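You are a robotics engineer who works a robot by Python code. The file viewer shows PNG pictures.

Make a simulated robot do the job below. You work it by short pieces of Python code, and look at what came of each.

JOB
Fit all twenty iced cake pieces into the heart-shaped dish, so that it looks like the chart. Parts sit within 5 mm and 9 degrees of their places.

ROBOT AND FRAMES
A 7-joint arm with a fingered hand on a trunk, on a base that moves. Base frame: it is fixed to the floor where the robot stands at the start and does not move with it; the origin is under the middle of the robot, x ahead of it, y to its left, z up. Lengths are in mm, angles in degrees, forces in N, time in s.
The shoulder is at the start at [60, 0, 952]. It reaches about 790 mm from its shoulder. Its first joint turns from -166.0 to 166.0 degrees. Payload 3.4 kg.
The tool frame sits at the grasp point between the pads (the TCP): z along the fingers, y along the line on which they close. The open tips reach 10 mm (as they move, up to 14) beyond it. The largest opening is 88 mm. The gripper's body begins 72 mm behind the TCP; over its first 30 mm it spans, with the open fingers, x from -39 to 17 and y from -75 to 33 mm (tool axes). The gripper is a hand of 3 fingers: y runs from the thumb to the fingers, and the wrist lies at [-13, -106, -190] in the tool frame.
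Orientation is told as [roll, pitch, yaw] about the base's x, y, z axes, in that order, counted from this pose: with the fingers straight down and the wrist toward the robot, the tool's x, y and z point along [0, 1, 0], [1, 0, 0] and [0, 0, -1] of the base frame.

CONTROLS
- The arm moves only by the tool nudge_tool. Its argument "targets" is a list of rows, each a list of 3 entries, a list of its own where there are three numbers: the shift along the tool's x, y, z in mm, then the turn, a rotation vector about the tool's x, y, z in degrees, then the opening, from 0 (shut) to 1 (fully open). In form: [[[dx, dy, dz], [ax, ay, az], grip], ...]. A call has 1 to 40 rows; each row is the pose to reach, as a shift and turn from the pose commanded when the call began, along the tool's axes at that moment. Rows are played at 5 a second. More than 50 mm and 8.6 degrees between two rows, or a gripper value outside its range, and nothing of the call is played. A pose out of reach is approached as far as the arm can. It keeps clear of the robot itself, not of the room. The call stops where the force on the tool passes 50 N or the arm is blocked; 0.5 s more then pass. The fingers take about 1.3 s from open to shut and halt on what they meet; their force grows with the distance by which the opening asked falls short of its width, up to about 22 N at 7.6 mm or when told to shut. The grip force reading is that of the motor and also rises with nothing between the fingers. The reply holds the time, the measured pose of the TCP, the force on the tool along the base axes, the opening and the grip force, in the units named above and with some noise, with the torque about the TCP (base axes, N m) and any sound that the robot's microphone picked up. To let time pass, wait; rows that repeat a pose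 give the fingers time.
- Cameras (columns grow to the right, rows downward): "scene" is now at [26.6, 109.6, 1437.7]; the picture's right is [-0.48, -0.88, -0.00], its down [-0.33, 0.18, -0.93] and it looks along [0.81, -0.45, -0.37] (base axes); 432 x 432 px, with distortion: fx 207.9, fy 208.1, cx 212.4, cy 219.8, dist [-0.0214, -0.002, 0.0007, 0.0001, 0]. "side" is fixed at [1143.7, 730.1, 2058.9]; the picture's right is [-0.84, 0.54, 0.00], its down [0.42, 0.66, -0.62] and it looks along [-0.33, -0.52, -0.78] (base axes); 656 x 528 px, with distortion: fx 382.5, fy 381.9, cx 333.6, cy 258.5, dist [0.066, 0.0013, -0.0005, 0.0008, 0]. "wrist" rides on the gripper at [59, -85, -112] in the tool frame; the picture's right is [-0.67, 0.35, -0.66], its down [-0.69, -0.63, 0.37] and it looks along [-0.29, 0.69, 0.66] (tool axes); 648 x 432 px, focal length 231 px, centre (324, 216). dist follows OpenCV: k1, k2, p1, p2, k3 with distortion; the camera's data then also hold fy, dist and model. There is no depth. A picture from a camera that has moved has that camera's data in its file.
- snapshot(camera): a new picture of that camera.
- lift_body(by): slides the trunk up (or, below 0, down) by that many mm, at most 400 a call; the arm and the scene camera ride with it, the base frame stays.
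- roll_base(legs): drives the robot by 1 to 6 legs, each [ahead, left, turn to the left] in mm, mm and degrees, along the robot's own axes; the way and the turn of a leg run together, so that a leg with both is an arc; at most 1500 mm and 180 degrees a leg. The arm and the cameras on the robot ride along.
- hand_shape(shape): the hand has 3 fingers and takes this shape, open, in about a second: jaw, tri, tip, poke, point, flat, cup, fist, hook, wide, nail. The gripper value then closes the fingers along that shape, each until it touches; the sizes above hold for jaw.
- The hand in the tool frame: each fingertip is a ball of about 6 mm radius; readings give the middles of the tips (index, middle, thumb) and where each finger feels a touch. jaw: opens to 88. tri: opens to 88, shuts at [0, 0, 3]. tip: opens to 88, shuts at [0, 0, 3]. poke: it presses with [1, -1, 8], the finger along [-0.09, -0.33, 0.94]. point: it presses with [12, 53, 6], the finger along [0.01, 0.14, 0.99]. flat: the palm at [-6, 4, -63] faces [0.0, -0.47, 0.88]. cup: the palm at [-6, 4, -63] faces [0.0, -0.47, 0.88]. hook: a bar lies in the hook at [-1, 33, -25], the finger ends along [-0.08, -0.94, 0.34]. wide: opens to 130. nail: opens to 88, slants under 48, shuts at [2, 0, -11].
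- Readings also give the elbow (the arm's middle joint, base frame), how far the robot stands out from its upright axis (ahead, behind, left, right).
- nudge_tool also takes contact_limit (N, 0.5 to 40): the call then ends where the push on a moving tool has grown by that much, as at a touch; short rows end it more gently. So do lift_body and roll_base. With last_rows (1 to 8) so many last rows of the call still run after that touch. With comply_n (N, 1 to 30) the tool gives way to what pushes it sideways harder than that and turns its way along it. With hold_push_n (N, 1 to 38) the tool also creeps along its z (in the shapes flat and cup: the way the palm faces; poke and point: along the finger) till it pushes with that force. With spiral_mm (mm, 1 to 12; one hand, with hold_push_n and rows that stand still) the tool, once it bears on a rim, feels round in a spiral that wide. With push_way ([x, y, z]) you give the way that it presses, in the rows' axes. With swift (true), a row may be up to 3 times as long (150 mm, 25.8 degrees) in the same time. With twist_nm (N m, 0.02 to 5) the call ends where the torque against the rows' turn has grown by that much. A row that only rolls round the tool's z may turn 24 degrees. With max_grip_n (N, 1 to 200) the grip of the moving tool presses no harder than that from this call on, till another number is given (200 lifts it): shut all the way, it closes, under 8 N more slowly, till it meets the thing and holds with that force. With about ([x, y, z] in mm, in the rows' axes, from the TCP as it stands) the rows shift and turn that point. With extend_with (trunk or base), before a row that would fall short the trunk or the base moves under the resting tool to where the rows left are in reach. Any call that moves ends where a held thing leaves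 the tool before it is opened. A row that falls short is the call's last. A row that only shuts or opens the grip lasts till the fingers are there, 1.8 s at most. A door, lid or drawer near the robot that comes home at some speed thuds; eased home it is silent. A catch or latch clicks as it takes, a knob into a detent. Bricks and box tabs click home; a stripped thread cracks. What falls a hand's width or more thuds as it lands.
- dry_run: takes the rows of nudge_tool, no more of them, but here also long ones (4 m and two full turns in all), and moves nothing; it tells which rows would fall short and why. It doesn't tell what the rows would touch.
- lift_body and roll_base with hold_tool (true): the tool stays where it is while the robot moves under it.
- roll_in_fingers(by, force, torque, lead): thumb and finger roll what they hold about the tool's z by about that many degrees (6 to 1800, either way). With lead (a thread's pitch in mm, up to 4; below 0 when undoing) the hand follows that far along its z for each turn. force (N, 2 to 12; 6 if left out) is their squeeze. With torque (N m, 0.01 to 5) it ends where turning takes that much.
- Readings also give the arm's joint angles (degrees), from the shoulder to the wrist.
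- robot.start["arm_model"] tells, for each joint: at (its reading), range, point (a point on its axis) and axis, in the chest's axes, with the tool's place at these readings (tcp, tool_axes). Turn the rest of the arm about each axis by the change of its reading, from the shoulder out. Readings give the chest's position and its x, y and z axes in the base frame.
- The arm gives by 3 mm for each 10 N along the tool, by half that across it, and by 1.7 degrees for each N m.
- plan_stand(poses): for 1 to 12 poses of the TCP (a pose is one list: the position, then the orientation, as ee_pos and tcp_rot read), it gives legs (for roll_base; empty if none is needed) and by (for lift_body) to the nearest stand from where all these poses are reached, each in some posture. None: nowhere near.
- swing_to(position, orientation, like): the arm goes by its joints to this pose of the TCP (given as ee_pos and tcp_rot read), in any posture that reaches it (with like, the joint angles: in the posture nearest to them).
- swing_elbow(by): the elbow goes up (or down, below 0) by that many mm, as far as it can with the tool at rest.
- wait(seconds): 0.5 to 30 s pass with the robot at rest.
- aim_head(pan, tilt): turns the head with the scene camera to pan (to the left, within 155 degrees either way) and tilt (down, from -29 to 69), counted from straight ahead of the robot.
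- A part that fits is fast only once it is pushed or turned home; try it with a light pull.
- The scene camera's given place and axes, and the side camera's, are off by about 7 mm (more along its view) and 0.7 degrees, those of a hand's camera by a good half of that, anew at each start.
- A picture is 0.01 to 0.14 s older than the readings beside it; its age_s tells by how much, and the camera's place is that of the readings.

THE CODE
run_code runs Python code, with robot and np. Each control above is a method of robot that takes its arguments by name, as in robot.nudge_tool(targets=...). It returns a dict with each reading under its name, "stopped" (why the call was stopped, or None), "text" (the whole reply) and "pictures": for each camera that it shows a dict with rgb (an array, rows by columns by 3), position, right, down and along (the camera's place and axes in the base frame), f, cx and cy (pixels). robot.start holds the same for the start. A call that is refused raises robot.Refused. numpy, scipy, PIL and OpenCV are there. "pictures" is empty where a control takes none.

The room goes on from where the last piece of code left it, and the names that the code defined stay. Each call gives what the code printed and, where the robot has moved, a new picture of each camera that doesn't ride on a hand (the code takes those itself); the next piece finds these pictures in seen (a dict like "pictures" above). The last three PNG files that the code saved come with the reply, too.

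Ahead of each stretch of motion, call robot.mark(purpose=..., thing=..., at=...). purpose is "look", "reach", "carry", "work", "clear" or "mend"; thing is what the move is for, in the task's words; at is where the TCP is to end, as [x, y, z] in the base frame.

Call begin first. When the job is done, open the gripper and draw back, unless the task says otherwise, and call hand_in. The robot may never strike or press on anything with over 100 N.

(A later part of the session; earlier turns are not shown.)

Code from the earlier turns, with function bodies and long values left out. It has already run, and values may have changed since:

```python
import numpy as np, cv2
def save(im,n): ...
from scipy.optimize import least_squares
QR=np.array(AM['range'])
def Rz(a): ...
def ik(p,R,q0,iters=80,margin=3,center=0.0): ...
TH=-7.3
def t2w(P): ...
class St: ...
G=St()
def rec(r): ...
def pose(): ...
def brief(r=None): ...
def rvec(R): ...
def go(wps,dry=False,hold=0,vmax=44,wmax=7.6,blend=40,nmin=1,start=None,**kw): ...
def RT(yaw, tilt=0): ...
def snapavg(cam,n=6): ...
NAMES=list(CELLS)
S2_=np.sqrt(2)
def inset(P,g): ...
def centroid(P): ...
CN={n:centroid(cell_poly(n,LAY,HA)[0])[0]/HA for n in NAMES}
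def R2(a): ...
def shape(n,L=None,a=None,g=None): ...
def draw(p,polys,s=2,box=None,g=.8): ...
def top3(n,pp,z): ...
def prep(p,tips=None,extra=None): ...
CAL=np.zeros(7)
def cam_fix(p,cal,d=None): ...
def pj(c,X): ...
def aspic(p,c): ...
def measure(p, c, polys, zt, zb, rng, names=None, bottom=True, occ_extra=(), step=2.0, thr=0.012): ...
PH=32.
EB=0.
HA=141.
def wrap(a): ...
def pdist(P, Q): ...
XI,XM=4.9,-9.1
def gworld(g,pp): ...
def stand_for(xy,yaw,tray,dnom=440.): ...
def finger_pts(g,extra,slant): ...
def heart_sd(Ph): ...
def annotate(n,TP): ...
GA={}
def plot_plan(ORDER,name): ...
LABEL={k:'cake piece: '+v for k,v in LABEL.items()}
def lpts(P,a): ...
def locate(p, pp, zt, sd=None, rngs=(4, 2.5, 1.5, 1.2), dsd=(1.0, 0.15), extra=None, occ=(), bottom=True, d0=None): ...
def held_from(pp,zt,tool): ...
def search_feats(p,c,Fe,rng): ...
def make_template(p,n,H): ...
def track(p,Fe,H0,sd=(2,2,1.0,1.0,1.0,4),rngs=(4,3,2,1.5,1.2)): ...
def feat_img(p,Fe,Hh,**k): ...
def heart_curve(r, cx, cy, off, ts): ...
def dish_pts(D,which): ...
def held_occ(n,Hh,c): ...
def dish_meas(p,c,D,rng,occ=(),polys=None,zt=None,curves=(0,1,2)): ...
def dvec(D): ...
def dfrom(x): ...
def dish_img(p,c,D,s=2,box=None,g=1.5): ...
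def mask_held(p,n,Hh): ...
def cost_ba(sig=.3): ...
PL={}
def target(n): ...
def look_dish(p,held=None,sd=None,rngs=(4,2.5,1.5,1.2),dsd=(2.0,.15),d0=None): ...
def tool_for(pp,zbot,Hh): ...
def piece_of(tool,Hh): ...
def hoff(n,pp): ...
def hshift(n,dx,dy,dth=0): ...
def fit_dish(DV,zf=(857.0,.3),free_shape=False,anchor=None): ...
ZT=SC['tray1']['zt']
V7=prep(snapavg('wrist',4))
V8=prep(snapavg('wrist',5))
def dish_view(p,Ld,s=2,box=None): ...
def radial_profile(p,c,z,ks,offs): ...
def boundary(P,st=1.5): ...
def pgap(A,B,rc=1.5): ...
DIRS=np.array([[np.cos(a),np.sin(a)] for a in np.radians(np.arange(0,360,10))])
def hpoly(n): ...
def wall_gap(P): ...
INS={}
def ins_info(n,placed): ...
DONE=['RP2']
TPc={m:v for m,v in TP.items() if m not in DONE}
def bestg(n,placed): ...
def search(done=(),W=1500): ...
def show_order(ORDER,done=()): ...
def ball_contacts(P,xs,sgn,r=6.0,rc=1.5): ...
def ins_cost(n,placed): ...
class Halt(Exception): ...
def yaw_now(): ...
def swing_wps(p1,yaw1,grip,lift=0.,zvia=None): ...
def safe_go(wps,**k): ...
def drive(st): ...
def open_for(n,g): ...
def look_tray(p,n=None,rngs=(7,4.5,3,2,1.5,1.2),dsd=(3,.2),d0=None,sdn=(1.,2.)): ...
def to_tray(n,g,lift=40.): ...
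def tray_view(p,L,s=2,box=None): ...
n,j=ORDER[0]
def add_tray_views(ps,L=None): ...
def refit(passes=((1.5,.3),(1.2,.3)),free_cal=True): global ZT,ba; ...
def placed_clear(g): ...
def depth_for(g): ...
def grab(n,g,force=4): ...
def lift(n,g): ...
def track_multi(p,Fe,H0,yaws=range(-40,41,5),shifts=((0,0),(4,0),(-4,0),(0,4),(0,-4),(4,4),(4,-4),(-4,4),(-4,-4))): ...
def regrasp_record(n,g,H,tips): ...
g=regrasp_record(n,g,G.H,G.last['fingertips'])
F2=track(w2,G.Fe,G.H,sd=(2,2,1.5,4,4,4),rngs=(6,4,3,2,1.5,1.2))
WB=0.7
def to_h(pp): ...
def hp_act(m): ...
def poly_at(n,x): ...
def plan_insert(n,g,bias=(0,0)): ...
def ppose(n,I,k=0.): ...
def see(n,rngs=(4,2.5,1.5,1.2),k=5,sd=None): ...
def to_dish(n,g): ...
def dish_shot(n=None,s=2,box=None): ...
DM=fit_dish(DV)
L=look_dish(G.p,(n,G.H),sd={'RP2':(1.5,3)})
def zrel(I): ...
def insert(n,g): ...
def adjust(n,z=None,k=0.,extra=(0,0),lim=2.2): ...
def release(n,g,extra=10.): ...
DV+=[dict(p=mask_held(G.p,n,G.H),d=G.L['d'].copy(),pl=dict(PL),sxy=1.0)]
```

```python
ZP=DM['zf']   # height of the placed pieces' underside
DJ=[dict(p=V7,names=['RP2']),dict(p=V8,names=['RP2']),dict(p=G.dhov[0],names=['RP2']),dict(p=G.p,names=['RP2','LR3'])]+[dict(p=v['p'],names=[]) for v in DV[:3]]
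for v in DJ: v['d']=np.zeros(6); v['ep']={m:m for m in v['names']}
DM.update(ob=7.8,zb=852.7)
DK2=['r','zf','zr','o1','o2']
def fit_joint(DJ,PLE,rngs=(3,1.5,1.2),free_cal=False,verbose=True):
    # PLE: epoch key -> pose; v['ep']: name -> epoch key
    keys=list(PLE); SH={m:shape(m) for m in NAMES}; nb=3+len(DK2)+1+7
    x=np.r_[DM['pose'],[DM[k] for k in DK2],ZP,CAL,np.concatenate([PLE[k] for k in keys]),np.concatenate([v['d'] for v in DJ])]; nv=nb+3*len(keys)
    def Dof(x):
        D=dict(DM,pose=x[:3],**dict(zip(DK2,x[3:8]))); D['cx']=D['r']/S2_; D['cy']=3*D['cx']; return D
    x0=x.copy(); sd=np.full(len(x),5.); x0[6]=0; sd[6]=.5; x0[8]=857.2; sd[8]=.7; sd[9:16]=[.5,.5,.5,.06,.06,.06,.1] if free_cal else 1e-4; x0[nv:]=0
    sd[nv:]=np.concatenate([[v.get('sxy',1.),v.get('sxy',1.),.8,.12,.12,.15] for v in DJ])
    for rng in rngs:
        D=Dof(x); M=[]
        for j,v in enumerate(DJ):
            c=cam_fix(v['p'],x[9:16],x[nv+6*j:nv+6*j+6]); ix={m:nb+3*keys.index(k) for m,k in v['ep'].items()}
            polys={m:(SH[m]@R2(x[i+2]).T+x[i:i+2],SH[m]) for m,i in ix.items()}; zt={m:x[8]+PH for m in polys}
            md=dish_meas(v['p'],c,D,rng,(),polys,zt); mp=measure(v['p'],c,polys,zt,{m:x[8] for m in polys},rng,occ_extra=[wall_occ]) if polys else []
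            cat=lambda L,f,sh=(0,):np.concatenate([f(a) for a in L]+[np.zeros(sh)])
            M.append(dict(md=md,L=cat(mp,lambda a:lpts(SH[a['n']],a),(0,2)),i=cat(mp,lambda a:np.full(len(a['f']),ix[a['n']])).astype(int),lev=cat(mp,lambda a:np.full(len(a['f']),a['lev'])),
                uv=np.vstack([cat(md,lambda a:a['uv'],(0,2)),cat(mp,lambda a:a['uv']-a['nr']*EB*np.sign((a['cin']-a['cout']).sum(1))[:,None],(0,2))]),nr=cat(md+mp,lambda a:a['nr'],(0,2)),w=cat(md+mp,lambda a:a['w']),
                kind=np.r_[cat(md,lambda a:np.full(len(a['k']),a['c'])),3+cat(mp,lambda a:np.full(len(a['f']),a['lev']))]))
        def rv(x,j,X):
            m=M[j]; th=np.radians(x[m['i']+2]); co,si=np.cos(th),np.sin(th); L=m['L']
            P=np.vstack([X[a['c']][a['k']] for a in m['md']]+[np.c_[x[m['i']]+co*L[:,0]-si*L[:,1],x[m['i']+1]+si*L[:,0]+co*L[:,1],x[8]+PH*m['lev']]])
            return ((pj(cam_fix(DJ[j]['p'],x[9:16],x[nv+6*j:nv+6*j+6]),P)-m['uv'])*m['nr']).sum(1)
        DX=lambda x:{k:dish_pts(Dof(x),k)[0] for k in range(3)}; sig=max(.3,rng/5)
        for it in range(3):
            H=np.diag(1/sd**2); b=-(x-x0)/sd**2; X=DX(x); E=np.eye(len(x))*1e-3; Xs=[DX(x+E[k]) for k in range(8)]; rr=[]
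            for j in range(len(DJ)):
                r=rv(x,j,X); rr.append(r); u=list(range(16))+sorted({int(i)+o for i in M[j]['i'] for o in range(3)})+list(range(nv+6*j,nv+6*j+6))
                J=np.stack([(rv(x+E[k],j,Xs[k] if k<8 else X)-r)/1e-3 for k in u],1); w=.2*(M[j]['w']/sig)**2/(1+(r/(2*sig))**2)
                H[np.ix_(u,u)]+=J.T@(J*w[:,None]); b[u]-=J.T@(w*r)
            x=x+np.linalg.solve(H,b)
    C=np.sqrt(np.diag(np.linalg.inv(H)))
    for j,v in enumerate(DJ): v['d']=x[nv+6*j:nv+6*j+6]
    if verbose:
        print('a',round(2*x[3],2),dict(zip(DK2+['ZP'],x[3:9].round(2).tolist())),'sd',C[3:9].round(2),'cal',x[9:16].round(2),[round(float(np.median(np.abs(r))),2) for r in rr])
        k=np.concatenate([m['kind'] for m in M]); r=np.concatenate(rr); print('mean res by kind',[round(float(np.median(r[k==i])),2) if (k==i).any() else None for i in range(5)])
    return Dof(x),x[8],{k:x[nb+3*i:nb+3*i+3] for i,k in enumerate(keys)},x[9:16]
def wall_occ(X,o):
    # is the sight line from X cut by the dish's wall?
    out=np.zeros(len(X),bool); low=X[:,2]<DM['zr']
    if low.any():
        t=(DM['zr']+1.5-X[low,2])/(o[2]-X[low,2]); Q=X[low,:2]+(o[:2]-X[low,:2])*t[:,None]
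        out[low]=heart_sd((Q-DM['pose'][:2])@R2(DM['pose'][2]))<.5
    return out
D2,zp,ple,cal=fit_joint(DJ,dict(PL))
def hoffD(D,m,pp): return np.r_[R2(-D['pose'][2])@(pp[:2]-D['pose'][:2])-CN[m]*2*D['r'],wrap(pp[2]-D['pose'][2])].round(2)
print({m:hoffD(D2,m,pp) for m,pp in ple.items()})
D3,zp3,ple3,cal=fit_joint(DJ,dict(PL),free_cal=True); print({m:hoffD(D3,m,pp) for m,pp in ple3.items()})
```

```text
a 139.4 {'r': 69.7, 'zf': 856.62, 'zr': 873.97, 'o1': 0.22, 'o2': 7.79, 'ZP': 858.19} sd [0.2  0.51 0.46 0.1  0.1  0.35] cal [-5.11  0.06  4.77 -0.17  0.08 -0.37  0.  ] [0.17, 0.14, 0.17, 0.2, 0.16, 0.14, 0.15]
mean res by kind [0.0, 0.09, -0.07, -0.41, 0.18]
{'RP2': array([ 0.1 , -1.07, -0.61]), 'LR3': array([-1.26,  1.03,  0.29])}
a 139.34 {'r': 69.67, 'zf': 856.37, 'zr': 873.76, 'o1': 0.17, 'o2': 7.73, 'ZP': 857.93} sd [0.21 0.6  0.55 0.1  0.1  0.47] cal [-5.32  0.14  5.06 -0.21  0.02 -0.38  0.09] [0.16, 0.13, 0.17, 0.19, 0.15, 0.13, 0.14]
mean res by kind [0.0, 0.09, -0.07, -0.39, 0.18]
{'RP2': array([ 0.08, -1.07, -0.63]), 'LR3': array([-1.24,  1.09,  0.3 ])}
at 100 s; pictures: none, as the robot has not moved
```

```python
DM=D2; ZP=857.9; PL.update(ple)
def look_dish(p,held=None,sd=None,rngs=(4,2.5,1.5,1.2),dsd=(2.0,.15),d0=None):
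    q=mask_held(p,*held) if held else p
    zt={m:ZP+PH for m in PL}
    def extra(c,rng,polys):
        m=dish_meas(q,c,DM,rng,(),polys,zt)
        if not m: return None
        return dict(X=np.vstack([dish_pts(DM,a['c'])[0][a['k']] for a in m]),uv=np.vstack([a['uv'] for a in m]),nr=np.vstack([a['nr'] for a in m]),w=np.concatenate([a['w'] for a in m]))
    return locate(q,PL,zt,{m:(sd or {}).get(m,(.4,.8)) for m in PL},rngs,dsd,extra,occ=[wall_occ],d0=d0,bottom=len(PL)<6)
def grasps(n):
    P=shape(n); com=centroid(P)[0]; out=[]; offs=np.arange(-18,18.1,1.0)
    for ph in np.arange(0,360,3.):
        ey=np.array([np.cos(np.radians(ph)),np.sin(np.radians(ph))]); ex=np.array([-ey[1],ey[0]])
        Q=np.c_[(P-com)@ex,(P-com)@ey]
        y1,a1,k1=ball_contacts(Q,offs+XI,1); y2,a2,k2=ball_contacts(Q,offs+XM,1); y3,a3,k3=ball_contacts(Q,offs,-1)
        f1=np.clip(.5+(y1-y2)/5.2,0,1); f2=1-f1; s=lambda a:np.sin(np.radians(a))
        xr=f1*(XI-4*s(a1))+f2*(XM-4*s(a2)); xt=-4*s(a3); w=np.maximum(f1*y1+f2*y2-y3-12,5); be=np.degrees(np.arctan((xr-xt)/w)); am=f1*a1+f2*a2
        sp=np.where(f1*f2>0,np.abs(a1-a2)/2,0); fa=np.maximum(np.abs(am-be)+.45*sp,np.abs(a3+be))
        cm=np.abs(offs+(xr+xt)/2); single=np.clip(1-f1*f2*6,0,1)
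        q=fa+.15*np.abs(be)+7*single+cm*(.5+1.2*single)+np.maximum(0,cm-8)*1.5+np.maximum(0,sp-33)
        q=np.where((k1|(f1==0))&(k2|(f2==0))&k3&(k1|k2),q,200); th=np.where(k3,np.abs(a3),90)
        qr=np.array([q[max(0,i-2):i+3].max()*.6+max(0,th[max(0,i-4):i+5].max()-27)*1.5 for i in range(len(q))])+q*.4
        for i in np.argsort(qr)[:7]:
            if qr[i]<58:
                yf=max(y1[i],y2[i]); mid=(yf+y3[i])/2; ya,yb=max(y1[i],yf-2.6),max(y2[i],yf-2.6)
                out.append(dict(ph=ph,c=com+ex*offs[i]+ey*mid,w=yf-y3[i]-12,q=qr[i],ex=ex,ey=ey,ang=(round(a1[i]),round(a2[i]),round(a3[i])),off=offs[i],f1=round(float(f1[i]),2),fa=round(float(fa[i])),
                    half=yf-mid,tips=np.array([[XI,ya-mid],[XM,yb-mid],[0,y3[i]-mid]])))
    return out
GR={m:grasps(m) for m in TPc}
for m in TPc: annotate(m,TPc)
def show_order(ORDER,done=()):
    pl=list(done)
    for n,j in ORDER:
        g=GR[n][j]; tc=min([d for m,d in g['tray'].items() if m not in pl]+[99]); dc=min([d for m,d in g['dish'].items() if m in pl]+[99])
        print(n,'q',round(g['q']),'ph',g['ph'],'w',round(g['w']),g['ang'],'f1',g['f1'],'fa',g['fa'],'off',g['off'],'yaw',round(g['y0']),round(g['y1']),'yc',round(g['yc'],1),'tray',round(tc,1),'dish',round(dc,1),'rim',round(g['rim'],1),'ins',np.round(ins_info(n,sum(1<<NAMES.index(k) for k in pl)),1)); pl.append(n)
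c,ORDER=search(DONE,W=6000); print(c); show_order(ORDER,DONE); plot_plan(ORDER,'a.png')
def alts(m,k=5):
    seen_=[]
    for g_ in sorted(GR[m],key=lambda g:g['q']):
        if all(abs(wrap(g_['ph']-s))>20 for s in seen_):
            seen_.append(g_['ph']); print('   ',m,'q',round(g_['q']),'ph',g_['ph'],'w',round(g_['w']),g_['ang'],g_['f1'],g_['fa'],'off',g_['off'],'yaw',round(g_['y0']),round(g_['y1']),'yc',round(g_['yc'],1))
            if len(seen_)>=k: break
for m in ('LB1','LB2','RP3','RP1','RG2'): alts(m)
```

```text
545.4637277945584
RY1 q 24 ph 117.0 w 47 (45, -9, 13) f1 0.0 fa 4 off 6.0 yaw -45 28 yc 3.7 tray 22.9 dish 31.8 rim -16.7 ins [3.5 4. ]
RB1 q 4 ph 180.0 w 48 (-1, -1, 0) f1 0.61 fa 1 off 3.0 yaw 84 91 yc 3.1 tray 48.2 dish 2.3 rim -20.1 ins [2.2 4. ]
RR1 q 7 ph 99.0 w 52 (-1, -1, -4) f1 0.61 fa 5 off -2.0 yaw 27 10 yc -1.2 tray 7.0 dish -19.8 rim 19.9 ins [2.1 2.1]
RG1 q 7 ph 96.0 w 41 (5, -8, -1) f1 0.63 fa 3 off -2.0 yaw -5 7 yc -0.7 tray 1.3 dish -19.8 rim -20.7 ins [-0.5  3.6]
RP1 q 16 ph 174.0 w 34 (5, 5, 21) f1 0.22 fa 13 off 5.0 yaw -12 85 yc 4.9 tray 14.0 dish -19.2 rim 16.1 ins [1.1 3.4]
RB2 q 12 ph 348.0 w 42 (-4, -4, -11) f1 0.72 fa 10 off -2.0 yaw 11 -101 yc 0.7 tray 9.9 dish -20.9 rim 21.9 ins [2.6 2.6]
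LB2 q 25 ph 201.0 w 57 (23, -7, 20) f1 0.0 fa 12 off 5.0 yaw 28 112 yc 7.9 tray 21.3 dish 4.2 rim -24.1 ins [2.3 4. ]
LR2 q 17 ph 93.0 w 45 (5, 4, 19) f1 0.25 fa 13 off 5.0 yaw 5 4 yc -1.1 tray 1.1 dish -19.4 rim 29.9 ins [2.6 2.6]
LG2 q 3 ph 321.0 w 41 (-2, -2, -2) f1 0.63 fa 2 off 0.0 yaw -27 -128 yc 4.2 tray 9.0 dish -20.5 rim 8.2 ins [0.8 3.4]
LY1 q 2 ph 99.0 w 42 (-1, -1, 1) f1 0.61 fa 1 off 1.0 yaw -45 10 yc 2.8 tray 45.3 dish -19.8 rim 14.6 ins [3.3 3.3]
RY2 q 12 ph 51.0 w 44 (-6, -6, -12) f1 0.77 fa 10 off 0.0 yaw -83 -38 yc 3.2 tray 69.2 dish -21.2 rim 13.1 ins [-1.1  1.8]
RP3 q 22 ph 66.0 w 47 (-2, -3, 1) f1 0.62 fa 2 off -1.0 yaw -20 -23 yc -0.5 tray 2.7 dish -20.5 rim -17.2 ins [-1.1  2.4]
RG2 q 8 ph 327.0 w 43 (5, -8, -1) f1 0.68 fa 3 off -2.0 yaw 50 -122 yc 3.4 tray 9.7 dish -18.6 rim -20.9 ins [-1.8  2.3]
LP1 q 14 ph 33.0 w 39 (3, 3, 17) f1 0.35 fa 12 off 3.0 yaw 15 -56 yc -1.4 tray 38.4 dish -20.6 rim 14.9 ins [2.1 2.1]
LG1 q 11 ph 72.0 w 41 (-6, -7, -10) f1 0.8 fa 9 off -1.0 yaw 12 -17 yc -1.2 tray 99 dish 15.2 rim 6.0 ins [-0.6  3.8]
LY2 q 8 ph 21.0 w 38 (-4, -5, -6) f1 0.74 fa 6 off 0.0 yaw -54 -68 yc 3.9 tray 28.5 dish -20.7 rim -20.0 ins [-1.7  2.2]
LR1 q 5 ph 0.0 w 49 (0, 0, 4) f1 0.5 fa 2 off -2.0 yaw 46 -89 yc 1.3 tray 81.5 dish -19.8 rim -0.3 ins [0.5 3.2]
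LB1 q 24 ph 192.0 w 55 (53, -6, 15) f1 0.0 fa 7 off 5.0 yaw -34 103 yc 12.1 tray 99 dish -19.5 rim -15.9 ins [-1.8  2.6]
    LB1 q 22 ph 117.0 w 52 (2, -11, 0) 0.79 6 off -3.0 yaw -109 28 yc 546.0
    LB1 q 23 ph 306.0 w 51 (50, -9, 13) 0.0 4 off 6.0 yaw 80 -143 yc 32.7
    LB1 q 24 ph 192.0 w 55 (53, -6, 15) 0.0 7 off 5.0 yaw -34 103 yc 12.1
    LB1 q 24 ph 243.0 w 49 (3, 3, -4) 0.37 9 off 8.0 yaw 17 154 yc 62.9
    LB1 q 27 ph 357.0 w 55 (0, -1, 3) 0.57 2 off -5.0 yaw 131 -92 yc 451.6
    LB2 q 14 ph 135.0 w 34 (3, 3, 17) 0.35 11 off 4.0 yaw -38 46 yc 75.0
    LB2 q 15 ph 303.0 w 34 (-7, -5, -14) 0.77 12 off -1.0 yaw 130 -146 yc 585.3
    LB2 q 16 ph 69.0 w 49 (4, 3, 11) 0.28 9 off 5.0 yaw -104 -20 yc 919.5
    LB2 q 22 ph 234.0 w 50 (5, -10, -19) 0.88 17 off -1.0 yaw 61 145 yc 18.1
    LB2 q 25 ph 201.0 w 57 (23, -7, 20) 0.0 12 off 5.0 yaw 28 112 yc 7.9
    RP3 q 22 ph 66.0 w 47 (-2, -3, 1) 0.62 2 off -1.0 yaw -20 -23 yc -0.5
    RP3 q 23 ph 252.0 w 46 (63, -10, 9) 0.0 1 off 6.0 yaw 166 163 yc 505.5
    RP3 q 25 ph 18.0 w 35 (46, -14, 19) 0.0 8 off 6.0 yaw -68 -71 yc 4.5
    RP3 q 25 ph 315.0 w 37 (-1, -1, 0) 0.5 3 off 8.0 yaw -131 -134 yc 381.6
    RP3 q 28 ph 117.0 w 38 (10, -53, -17) 1.0 13 off -4.0 yaw 31 28 yc 1.3
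    RP1 q 16 ph 174.0 w 34 (5, 5, 21) 0.22 13 off 5.0 yaw -12 85 yc 4.9
    RP1 q 21 ph 339.0 w 35 (-6, -6, -20) 0.83 17 off -2.0 yaw 153 -110 yc 114.2
    RP1 q 22 ph 273.0 w 64 (-1, -1, 0) 0.55 1 off -5.0 yaw 87 -176 yc 108.6
    RP1 q 23 ph 105.0 w 64 (42, -9, 13) 0.0 7 off 6.0 yaw -81 16 yc 9.2
    RP1 q 26 ph 15.0 w 38 (32, -10, 14) 0.0 3 off 7.0 yaw 189 -74 yc 257.8
    RG2 q 8 ph 327.0 w 43 (5, -8, -1) 0.68 3 off -2.0 yaw 50 -122 yc 3.4
    RG2 q 16 ph 159.0 w 42 (54, -9, 13) 0.0 3 off 5.0 yaw -118 70 yc 216.8
    RG2 q 22 ph 213.0 w 47 (0, 0, 0) 0.55 2 off -1.0 yaw -64 124 yc 49.0
    RG2 q 23 ph 33.0 w 47 (6, -50, 1) 1.0 6 off -3.0 yaw 116 -56 yc 4.7
    RG2 q 24 ph 138.0 w 43 (12, -43, -4) 1.0 7 off 2.0 yaw -139 49 yc 356.6
at 100 s; pictures: a.png
```

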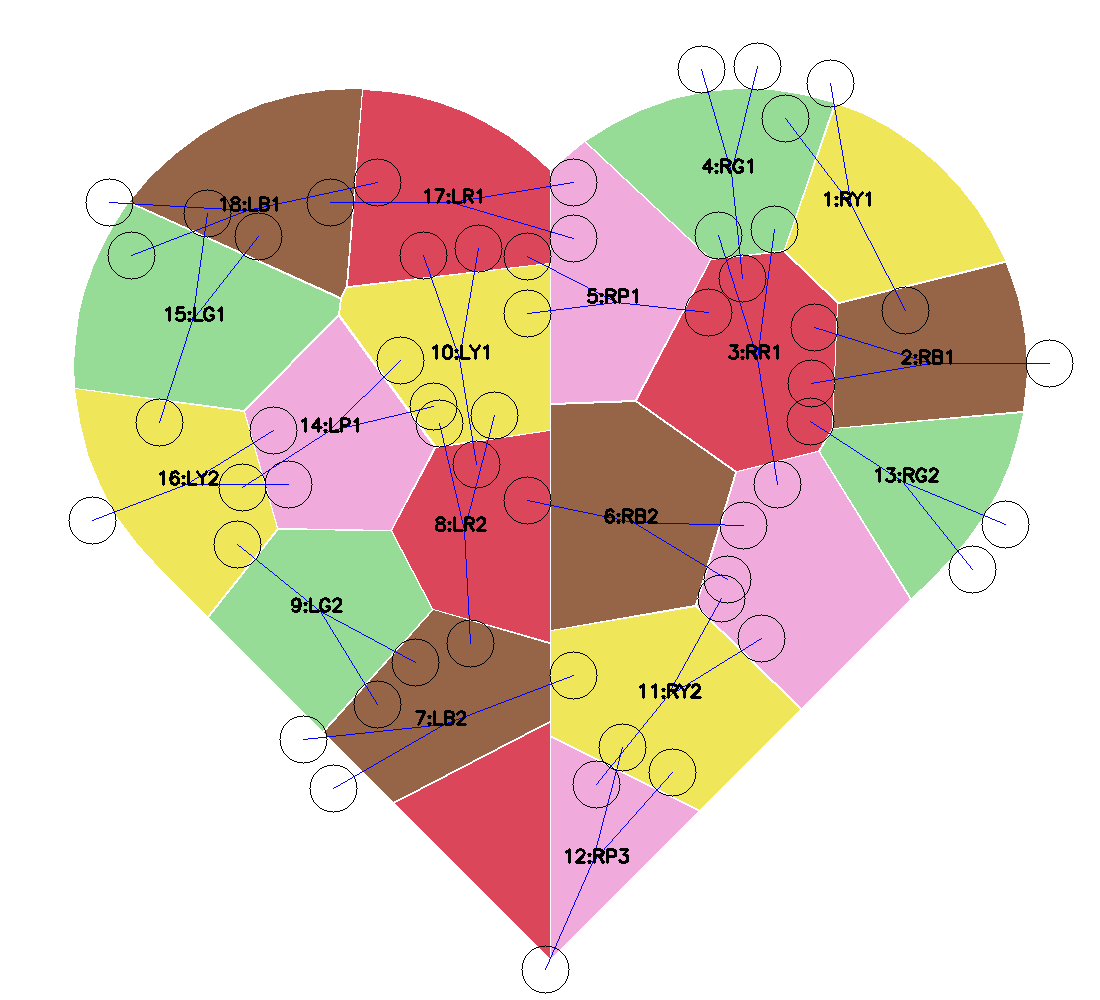

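```python
def grasps(n):
    P=shape(n); com=centroid(P)[0]; out=[]; offs=np.arange(-20,20.1,1.0)
    def var(a,k,ok): 
        a=np.where(ok,a,90*np.sign(a+1e-6)); return np.array([np.abs(a[max(0,i-k):i+k+1]-a[i]).max() for i in range(len(a))])
    for ph in np.arange(0,360,3.):
        ey=np.array([np.cos(np.radians(ph)),np.sin(np.radians(ph))]); ex=np.array([-ey[1],ey[0]])
        Q=np.c_[(P-com)@ex,(P-com)@ey]
        y1,a1,k1=ball_contacts(Q,offs+XI,1); y2,a2,k2=ball_contacts(Q,offs+XM,1); y3,a3,k3=ball_contacts(Q,offs,-1)
        f1=np.clip(.5+(y1-y2)/5.2,0,1); f2=1-f1; s=lambda a:np.sin(np.radians(a))
        xr=f1*(XI-4*s(a1))+f2*(XM-4*s(a2)); xt=-4*s(a3); w=np.maximum(f1*y1+f2*y2-y3-12,5); be=np.degrees(np.arctan((xr-xt)/w)); am=f1*a1+f2*a2
        sp=np.where(f1*f2>0,np.abs(a1-a2)/2,0); fa=np.maximum(np.abs(am-be)+.45*sp,np.abs(a3+be))
        cm=np.abs(offs+(xr+xt)/2); single=np.clip(1-f1*f2*6,0,1)
        q=fa+.15*np.abs(be)+5*single+cm*(.5+1.2*single)+np.maximum(0,cm-8)*1.5+np.maximum(0,sp-36)
        q=np.where((k1|(f1==0))&(k2|(f2==0))&k3&(k1|k2),q,200)
        corner=np.maximum(0,var(a3,4,k3)-10)*1.3+single*np.maximum(0,np.where(f1>.5,var(a1,4,k1),var(a2,4,k2))-8)*1.3
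        qr=np.array([q[max(0,i-1):i+2].max()*.6 for i in range(len(q))])+q*.4+corner
        for i in np.argsort(qr)[:7]:
            if qr[i]<58:
                yf=max(y1[i],y2[i]); mid=(yf+y3[i])/2; ya,yb=max(y1[i],yf-2.6),max(y2[i],yf-2.6)
                out.append(dict(ph=ph,c=com+ex*offs[i]+ey*mid,w=yf-y3[i]-12,q=qr[i],ex=ex,ey=ey,ang=(round(a1[i]),round(a2[i]),round(a3[i])),off=offs[i],f1=round(float(f1[i]),2),fa=round(float(fa[i])),
                    half=yf-mid,tips=np.array([[XI,ya-mid],[XM,yb-mid],[0,y3[i]-mid]])))
    return out
def reweigh(m):
    for g in GR[m]: g['base']=g['q']+.45*g['yc']+max(0,g['yc']-25)*.4+max(0,g['w']-50)*.3
    GA[m]=(np.array([g['base'] for g in GR[m]]),)+GA[m][1:]
GR={m:grasps(m) for m in TPc}
for m in TPc: annotate(m,TPc); reweigh(m)
c,ORDER=search(DONE,W=6000); print(c); show_order(ORDER,DONE); plot_plan(ORDER,'a.png')
for m in ('LB1','LB2','RP3'): alts(m,6)
```

```text
532.5634882975457
RY1 q 4 ph 228.0 w 42 (-2, -2, -3) f1 0.62 fa 4 off 0.0 yaw 66 139 yc 20.9 tray 16.1 dish 22.2 rim -20.1 ins [3.5 4. ]
RB1 q 4 ph 180.0 w 48 (-3, -3, -2) f1 0.61 fa 3 off 2.0 yaw 84 91 yc 3.1 tray 47.2 dish 1.5 rim -20.1 ins [2.2 4. ]
RG2 q 15 ph 330.0 w 43 (2, -11, 2) f1 0.78 fa 7 off -2.0 yaw 53 -119 yc 3.1 tray 11.4 dish 0.2 rim -21.4 ins [-1.4  2.3]
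LB2 q 24 ph 231.0 w 49 (-5, -6, -22) f1 0.78 fa 21 off -4.0 yaw 58 142 yc 14.6 tray 15.3 dish 1.1 rim -21.6 ins [3.2 4. ]
RR1 q 7 ph 102.0 w 52 (3, -5, -3) f1 0.73 fa 2 off -1.0 yaw 30 13 yc -1.1 tray 8.3 dish -19.8 rim 19.9 ins [2.1 2.1]
RB2 q 13 ph 96.0 w 55 (-5, -5, -4) f1 0.69 fa 6 off 9.0 yaw 119 7 yc 4.8 tray 39.3 dish 1.0 rim 33.4 ins [3.1 3.1]
RY2 q 12 ph 51.0 w 44 (-6, -6, -12) f1 0.77 fa 10 off 0.0 yaw -83 -38 yc 3.2 tray 10.3 dish -21.2 rim 13.1 ins [-1.1  1.8]
RP1 q 16 ph 174.0 w 34 (5, 5, 21) f1 0.22 fa 13 off 5.0 yaw -12 85 yc 4.9 tray 14.0 dish -19.2 rim 16.1 ins [-0.4  3.6]
RP3 q 30 ph 171.0 w 26 (9, 8, 35) f1 0.07 fa 22 off 6.0 yaw 85 82 yc 10.4 tray 13.6 dish -18.9 rim -18.6 ins [-1.1  2.4]
RG1 q 5 ph 99.0 w 41 (2, -4, 2) f1 0.54 fa 2 off 2.0 yaw -2 10 yc -0.7 tray 15.7 dish -18.2 rim -20.3 ins [-1.8  2.3]
LR2 q 15 ph 93.0 w 45 (5, 4, 19) f1 0.25 fa 13 off 5.0 yaw 5 4 yc -1.1 tray 1.1 dish -19.4 rim 29.9 ins [2.6 2.6]
LG2 q 3 ph 321.0 w 41 (-2, -2, -2) f1 0.63 fa 2 off 0.0 yaw -27 -128 yc 4.2 tray 9.0 dish -20.5 rim 8.2 ins [0.8 3.4]
LY1 q 2 ph 99.0 w 42 (-3, -3, -1) f1 0.61 fa 2 off 0.0 yaw -45 10 yc 2.8 tray 99 dish -19.8 rim 13.9 ins [3.3 3.3]
LP1 q 14 ph 33.0 w 40 (3, 3, 16) f1 0.35 fa 11 off 1.0 yaw 15 -56 yc -1.4 tray 39.9 dish -20.6 rim 13.9 ins [2.1 2.1]
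LG1 q 11 ph 72.0 w 41 (-6, -7, -10) f1 0.8 fa 9 off -1.0 yaw 12 -17 yc -1.2 tray 99 dish 15.2 rim 6.0 ins [-0.6  3.8]
LY2 q 8 ph 21.0 w 38 (-6, -6, -8) f1 0.74 fa 8 off -1.0 yaw -54 -68 yc 3.9 tray 29.5 dish -19.8 rim -20.0 ins [-1.7  2.2]
LR1 q 5 ph 0.0 w 49 (1, 1, 6) f1 0.5 fa 3 off -1.0 yaw 46 -89 yc 1.3 tray 82.5 dish -19.7 rim -1.0 ins [0.5 3.2]
LB1 q 45 ph 219.0 w 46 (28, 28, 45) f1 0.0 fa 38 off 7.0 yaw -7 130 yc 15.4 tray 99 dish -25.3 rim -2.2 ins [-1.8  2.6]
    LB1 q 24 ph 252.0 w 46 (-5, -6, -19) 0.8 17 off 5.0 yaw 26 163 yc 92.0
    LB1 q 29 ph 96.0 w 39 (23, 10, 30) 0.0 21 off 6.0 yaw -130 7 yc 801.5
    LB1 q 30 ph 351.0 w 51 (6, 5, 30) 0.29 26 off -1.0 yaw 125 -98 yc 345.7
    LB1 q 34 ph 144.0 w 45 (-18, -32, -32) 1.0 26 off -4.0 yaw -82 55 yc 173.5
    LB1 q 35 ph 69.0 w 46 (21, -62, 4) 0.79 20 off -9.0 yaw -157 -20 yc 1013.2
    LB1 q 39 ph 117.0 w 52 (2, -11, 0) 0.79 6 off -3.0 yaw -109 28 yc 546.0
    LB2 q 14 ph 303.0 w 34 (-7, -5, -14) 0.77 12 off -1.0 yaw 130 -146 yc 585.3
    LB2 q 14 ph 135.0 w 34 (3, 3, 17) 0.35 11 off 4.0 yaw -38 46 yc 75.0
    LB2 q 22 ph 231.0 w 50 (-5, -7, -21) 0.78 20 off -1.0 yaw 58 142 yc 14.6
    LB2 q 25 ph 111.0 w 35 (28, -39, -6) 0.54 15 off -3.0 yaw -62 22 yc 208.3
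    LB2 q 29 ph 66.0 w 47 (16, 9, 21) 0.12 20 off 8.0 yaw -107 -23 yc 994.6
    LB2 q 31 ph 348.0 w 42 (13, -30, 29) 0.31 26 off 7.0 yaw 175 -101 yc 1121.2
    RP3 q 30 ph 171.0 w 26 (9, 8, 35) 0.07 22 off 6.0 yaw 85 82 yc 10.4
    RP3 q 32 ph 330.0 w 26 (-16, -14, -30) 1.0 25 off -4.0 yaw -116 -119 yc 169.0
    RP3 q 36 ph 66.0 w 47 (-2, -3, 1) 0.62 2 off -1.0 yaw -20 -23 yc -0.5
    RP3 q 40 ph 204.0 w 34 (-23, -24, -39) 1.0 33 off -4.0 yaw 118 115 yc 187.9
    RP3 q 42 ph 45.0 w 32 (18, 19, 46) 0.0 32 off 6.0 yaw -41 -44 yc 0.4
    RP3 q 43 ph 93.0 w 34 (-29, -30, -42) 1.0 36 off -5.0 yaw 7 4 yc -0.2
at 100 s; pictures: a.png
```

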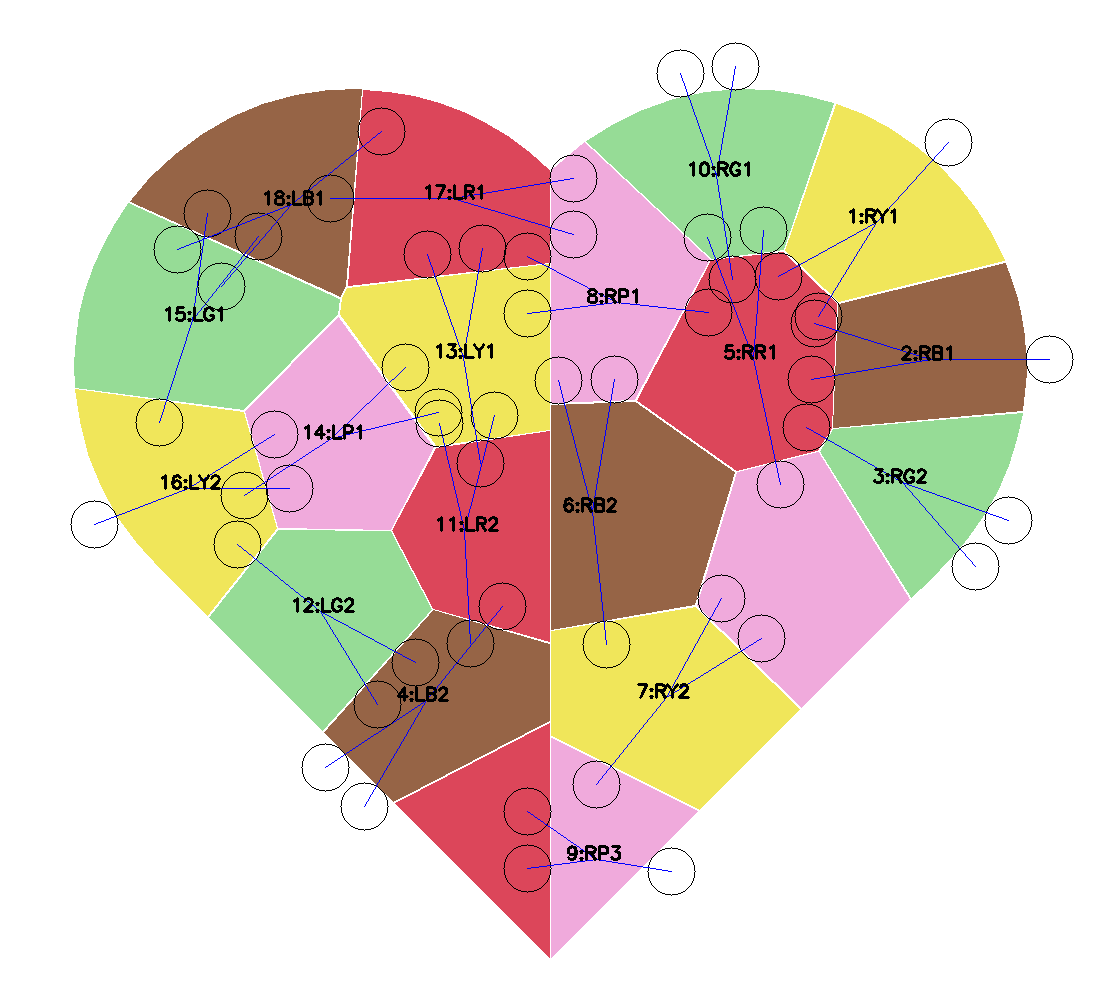

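```python
def ik_test(tcpT,yaw,base,zc,q0=None,n=12):
    cp=t2w([base[0],base[1],zc]); C=Rz(TH); p=t2w(tcpT); best=None; rng=np.random.default_rng(0)
    az=np.degrees(np.arctan2(tcpT[1]-base[1],tcpT[0]-base[0]-60))
    for k in range(n):
        q=np.array([-az,35,0,80,np.sign(yaw-az)*60,70,-(yaw-az)*.8-37])+rng.normal(0,25,7)*(k>0)
        q,e=ik(C.T@(p-cp),C.T@RT(yaw),np.clip(q,QR[:,0]+4,QR[:,1]-4))
        if e<.5 and q[5]>0:
            mg=np.minimum(q-QR[:,0],QR[:,1]-q).min()
            if best is None or mg>best[0]: best=(round(mg),q.round(0))
    return best
for zc in (1002,1110):
    for base in ((-250,-1100),(-250,-1000),(-200,-1200),(-200,-1100)):
        print(zc,base,[ik_test([238,-897,z],163,base,zc) for z in (886,960)])
for g_ in GR['LB1']:
    if 243<=g_['ph']<=255: g_['yc']=25
reweigh('LB1')
c,ORDER=search(DONE,W=6000); print(c); show_order(ORDER,DONE); plot_plan(ORDER,'a.png')
```

```text
1002 (-250, -1100) [(4, array([ -13.,   66.,   21.,   32.,    6.,  111., -136.])), None]
1002 (-250, -1000) [(9, array([   2.,   56.,   23.,   52.,    1.,  106., -146.])), None]
1002 (-200, -1200) [(11, array([ -20.,   66.,   34.,   36.,    0.,  104., -122.])), None]
1002 (-200, -1100) [(18, array([  -7.,   49.,   24.,   64.,    7.,   97., -136.])), (8, array([   3.,   52.,   52.,   56.,   -8.,  107., -122.]))]
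1110 (-250, -1100) [(16, array([ -13.,   75.,   18.,   36.,    6.,   99., -141.])), (8, array([ -13.,   68.,   20.,   36.,    6.,  107., -137.]))]
1110 (-250, -1000) [(20, array([   0.,   65.,   19.,   54.,    0.,   95., -150.])), (13, array([   2.,   58.,   22.,   54.,    0.,  102., -147.]))]
1110 (-200, -1200) [(22, array([ -24.,   73.,   17.,   39.,   11.,   93., -132.])), (15, array([ -23.,   66.,   20.,   39.,   11.,  100., -128.]))]
1110 (-200, -1100) [(30, array([ -10.,   60.,   19.,   66.,    7.,   85., -141.])), (22, array([  -8.,   52.,   22.,   66.,    7.,   93., -138.]))]
515.7840412962075
RY1 q 4 ph 228.0 w 42 (-2, -2, -3) f1 0.62 fa 4 off 0.0 yaw 66 139 yc 20.9 tray 16.1 dish 22.2 rim -20.1 ins [3.5 4. ]
RB1 q 4 ph 180.0 w 48 (-3, -3, -2) f1 0.61 fa 3 off 2.0 yaw 84 91 yc 3.1 tray 47.2 dish 1.5 rim -20.1 ins [2.2 4. ]
RG2 q 15 ph 330.0 w 43 (2, -11, 2) f1 0.78 fa 7 off -2.0 yaw 53 -119 yc 3.1 tray 11.4 dish 0.2 rim -21.4 ins [-1.4  2.3]
LB2 q 24 ph 231.0 w 49 (-5, -6, -22) f1 0.78 fa 21 off -4.0 yaw 58 142 yc 14.6 tray 15.3 dish 1.1 rim -21.6 ins [3.2 4. ]
RR1 q 7 ph 102.0 w 52 (3, -5, -3) f1 0.73 fa 2 off -1.0 yaw 30 13 yc -1.1 tray 8.3 dish -19.8 rim 19.9 ins [2.1 2.1]
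RB2 q 13 ph 96.0 w 55 (-5, -5, -4) f1 0.69 fa 6 off 9.0 yaw 119 7 yc 4.8 tray 39.3 dish 1.0 rim 33.4 ins [3.1 3.1]
RY2 q 12 ph 51.0 w 44 (-6, -6, -12) f1 0.77 fa 10 off 0.0 yaw -83 -38 yc 3.2 tray 10.3 dish -21.2 rim 13.1 ins [-1.1  1.8]
RP1 q 16 ph 174.0 w 34 (5, 5, 21) f1 0.22 fa 13 off 5.0 yaw -12 85 yc 4.9 tray 14.0 dish -19.2 rim 16.1 ins [-0.4  3.6]
RP3 q 30 ph 171.0 w 26 (9, 8, 35) f1 0.07 fa 22 off 6.0 yaw 85 82 yc 10.4 tray 13.6 dish -18.9 rim -18.6 ins [-1.1  2.4]
RG1 q 5 ph 99.0 w 41 (2, -4, 2) f1 0.54 fa 2 off 2.0 yaw -2 10 yc -0.7 tray 15.7 dish -18.2 rim -20.3 ins [-1.8  2.3]
LR2 q 15 ph 93.0 w 45 (5, 4, 19) f1 0.25 fa 13 off 5.0 yaw 5 4 yc -1.1 tray 1.1 dish -19.4 rim 29.9 ins [2.6 2.6]
LY1 q 2 ph 99.0 w 42 (-3, -3, -1) f1 0.61 fa 2 off 0.0 yaw -45 10 yc 2.8 tray 19.3 dish -19.8 rim 13.9 ins [3.3 3.3]
LR1 q 5 ph 0.0 w 49 (1, 1, 6) f1 0.5 fa 3 off -1.0 yaw 46 -89 yc 1.3 tray 82.5 dish -19.7 rim -1.0 ins [0.5 3.2]
LB1 q 24 ph 252.0 w 46 (-5, -6, -19) f1 0.8 fa 17 off 5.0 yaw 26 163 yc 25 tray 45.8 dish 3.6 rim -19.6 ins [0.9 4. ]
LG2 q 3 ph 321.0 w 41 (-2, -2, -2) f1 0.63 fa 2 off 0.0 yaw -27 -128 yc 4.2 tray 29.7 dish -20.5 rim 8.2 ins [0.8 3.4]
LP1 q 14 ph 33.0 w 40 (3, 3, 16) f1 0.35 fa 11 off 1.0 yaw 15 -56 yc -1.4 tray 39.9 dish -20.6 rim 13.9 ins [2.1 2.1]
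LG1 q 11 ph 72.0 w 41 (-6, -7, -10) f1 0.8 fa 9 off -1.0 yaw 12 -17 yc -1.2 tray 99 dish -21.3 rim 6.0 ins [-1.1  2.6]
LY2 q 8 ph 21.0 w 38 (-6, -6, -8) f1 0.74 fa 8 off -1.0 yaw -54 -68 yc 3.9 tray 99 dish -19.8 rim -20.0 ins [-1.7  2.2]
at 100 s; pictures: a.png
```

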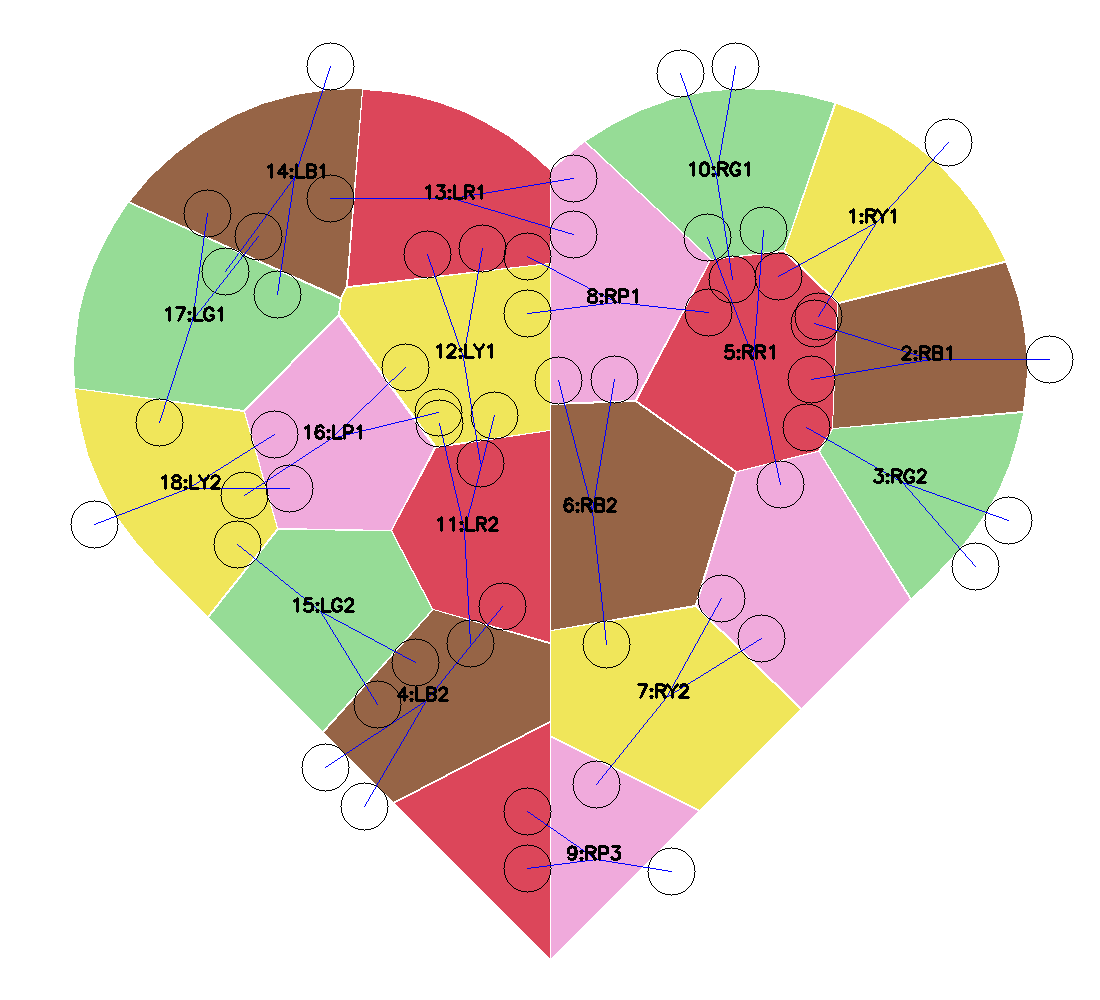

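```python
def grab(n,g,force=4):
    L=G.L; xy,_=gworld(g,L['pp'][n]); yaw=g['y0']+float(wrap(gworld(g,L['pp'][n])[1]-g['y0'])); Rg=RT(yaw)
    pg=np.r_[xy,ZT-depth_for(g)+3.1]
    r=go([(np.r_[pg[:2],ZT+13],Rg,G.grip),(pg,Rg,G.grip)],vmax=14,blend=6,start=L['tool'])
    if r['stopped'] or r.get('touch'): brief(); print(r.get('touch')); raise Halt('touch on the way down')
    G.wa=prep(snapavg('wrist',4)); La=look_tray(G.wa,n,(4,2.5,1.5,1.2),(1.5,.15),sdn=(.25,.4)); G.La=La
    e=Rg.T@(La['tool'][0]-pg); print('at grasp, error in tool axes',e,'yaw',round(float(rvec(Rg.T@La['tool'][1])[2]),2))
    if np.abs(e[:2]).max()>2.0 or abs(e[2])>1.3:
        r=go([(pg,Rg,G.grip)],start=La['tool']); G.wa=prep(snapavg('wrist',4)); La=look_tray(G.wa,n,(4,2.5,1.5,1.2),(1.5,.15),sdn=(.25,.4)); G.La=La
        print('corrected',Rg.T@(La['tool'][0]-pg))
    G.Ha=held_from(La['pp'][n],ZT,La['tool']); G.Fe=make_template(G.wa,n,G.Ha)
    r=rec(robot.nudge_tool(targets=[[[0,0,0],[0,0,0],0.0]],max_grip_n=force)); G.grip=0.
    G.wb=prep(snapavg('wrist',3)); F0=track(G.wa,G.Fe,G.Ha); F=track(G.wb,G.Fe,G.Ha,sd=(2,2,.7,.8,.8,5),rngs=(5,4,3,2,1.5,1.2)); G.H=F['H']
    print('closed',r['opening'],'of',round(g['w'],1),r['finger_force'],'touch',r.get('touch'),'moved',F['x'],F['med'],F['n'],F0['n'])
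    t=r.get('touch') or [None]*3
    if t[2] is None or (t[0] is None and t[1] is None) or abs(r['opening']-g['w']+4.8)>3.5 or np.abs(F['x'][3:5]).max()>2.5 or sum(F['n'])<.7*sum(F0['n']):
        save(np.hstack([feat_img(G.wa,G.Fe,G.Ha),feat_img(G.wb,G.Fe,G.H)]),'a.png'); raise Halt('grip')
def zrel(I):
    t,R=tool_for(ppose(G.n,I),ZP+.5,G.H); return ZP+.5+max(0,I['ztcp']-t[2])
def release(n,g,extra=10.):
    robot.mark(purpose='clear',thing=LABEL[n],at=(pose()[0]+[0,0,45]).round(0).tolist())
    og=(G.last['opening']+extra)/88; r=rec(robot.nudge_tool(targets=[[[0,0,0],[0,0,0],og]])); G.grip=og
    p=prep(snapavg('wrist',5)); H0=held_from(G.pc[0],ZP+PH,G.L['tool']); L=look_dish(p,(n,H0),dsd=(2.5,.15))
    H0=held_from(G.pc[0],ZP+PH,L['tool']); F=track(p,G.Fe,H0,sd=(2,2,1.5,1.5,1.5,4),rngs=(5,3.5,2.5,1.5,1.2)); pc=piece_of(L['tool'],F['H'])
    PL[n]=pc[0]; L=look_dish(p,sd={n:(.6,1.2)},dsd=(2.5,.15)); PL.update(L['pp']); G.p,G.L=p,L; DONE.append(n); G.Hrel=F['H']
    print('released',n,'touch',r.get('touch'),'off',hoff(n,PL[n]),'z',round(pc[1],1),'tilt',pc[2].round(1),F['med'],F['n'])
_sf=stand_for
def stand_for(xy,yaw,tray,dnom=460.): return _sf(xy,yaw,tray,dnom)
def nextp():
    n,j=[o for o in ORDER if o[0] not in DONE][0]; G.n=n; return n,GR[n][j]
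robot.mark(purpose='clear',thing=LABEL['LR3'],at=(pose()[0]+[0,0,80]).round(0).tolist())
r=rec(robot.lift_body(by=80)); brief()
w=prep(snapavg('wrist',5)); L=look_dish(w,sd={m:(1,2) for m in PL}); print({m:hoff(m,pp) for m,pp in L['pp'].items()},L['med'])
DJ.append(dict(p=w,d=L['d'].copy(),ep={m:m for m in PL}))
n,g=nextp(); L=to_tray(n,g,lift=0); save(tray_view(G.hov,L),'b.png')
add_tray_views([G.hov]); refit(); G.L=look_tray(G.hov,n)
grab(n,g); lift(n,g)
```

```text
t 101.5 stop None ee(T) [  68.2 -959.1  967.3] rot [1.6, -1.5, -78.2] F [0.6, 0.2, 0.2] open 29.0 0.0 q [11.4, 38.4, -50.5, 95.6, 37.2, 23.6, -3.7] chest(T) [-322.9 -534.2 1081.9] hd 0.17
{'RP2': array([ 0.2 , -1.04, -0.3 ]), 'LR3': array([-1.15,  1.09,  0.47])} 0.16686460717898932
stand [-306.   -246.71] [464.6  45.3  20.4  -1.7]
t 111.3 stop None ee(T) [112.5 184.3 915.4] rot [0.0, 0.2, 58.4] F [0.6, -0.7, 0.5] open 48.9 0.1 q [-54.1, 40.4, -11.9, 85.9, 47.4, 25.5, -56.7] chest(T) [-306.  -248.8 1082.1] hd -0.06
d [-1.08 -1.56  0.28  0.07 -0.    0.08] med 0.14 piece [ 0.04  0.3  -0.15] [0.18 0.19 0.37] 67 0.08748054277063563
refit [0.14, 0.13, 0.14, 0.14] [  60.12  -83.74 -105.68] [-0.16  0.07 -0.37] [139.7    0.34  31.18   0.13 886.78] [0.43 0.51 0.51]
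at grasp, error in tool axes [ 0.61  1.12 -0.08] yaw -0.15
closed 38.6 of 42.1 4.0 touch [[5.6, 19.8, 2.3], [-8.5, 19.8, 3.4], [0.6, -20.8, 2.1]] moved [-0.04  0.63 -0.26 -0.13  0.23 -0.59] 0.09 [24, 50, 17, 29] [24, 62, 17, 31]
lifted 38.1 4.0 [ 0.27 -0.4   0.24 -0.79  0.46  0.1 ] 0.14 [26, 47, 17, 29] tilt [-0.65 -0.64] top z in tool -2.2
at 116 s; pictures: scene, side, b.png, a.png
```

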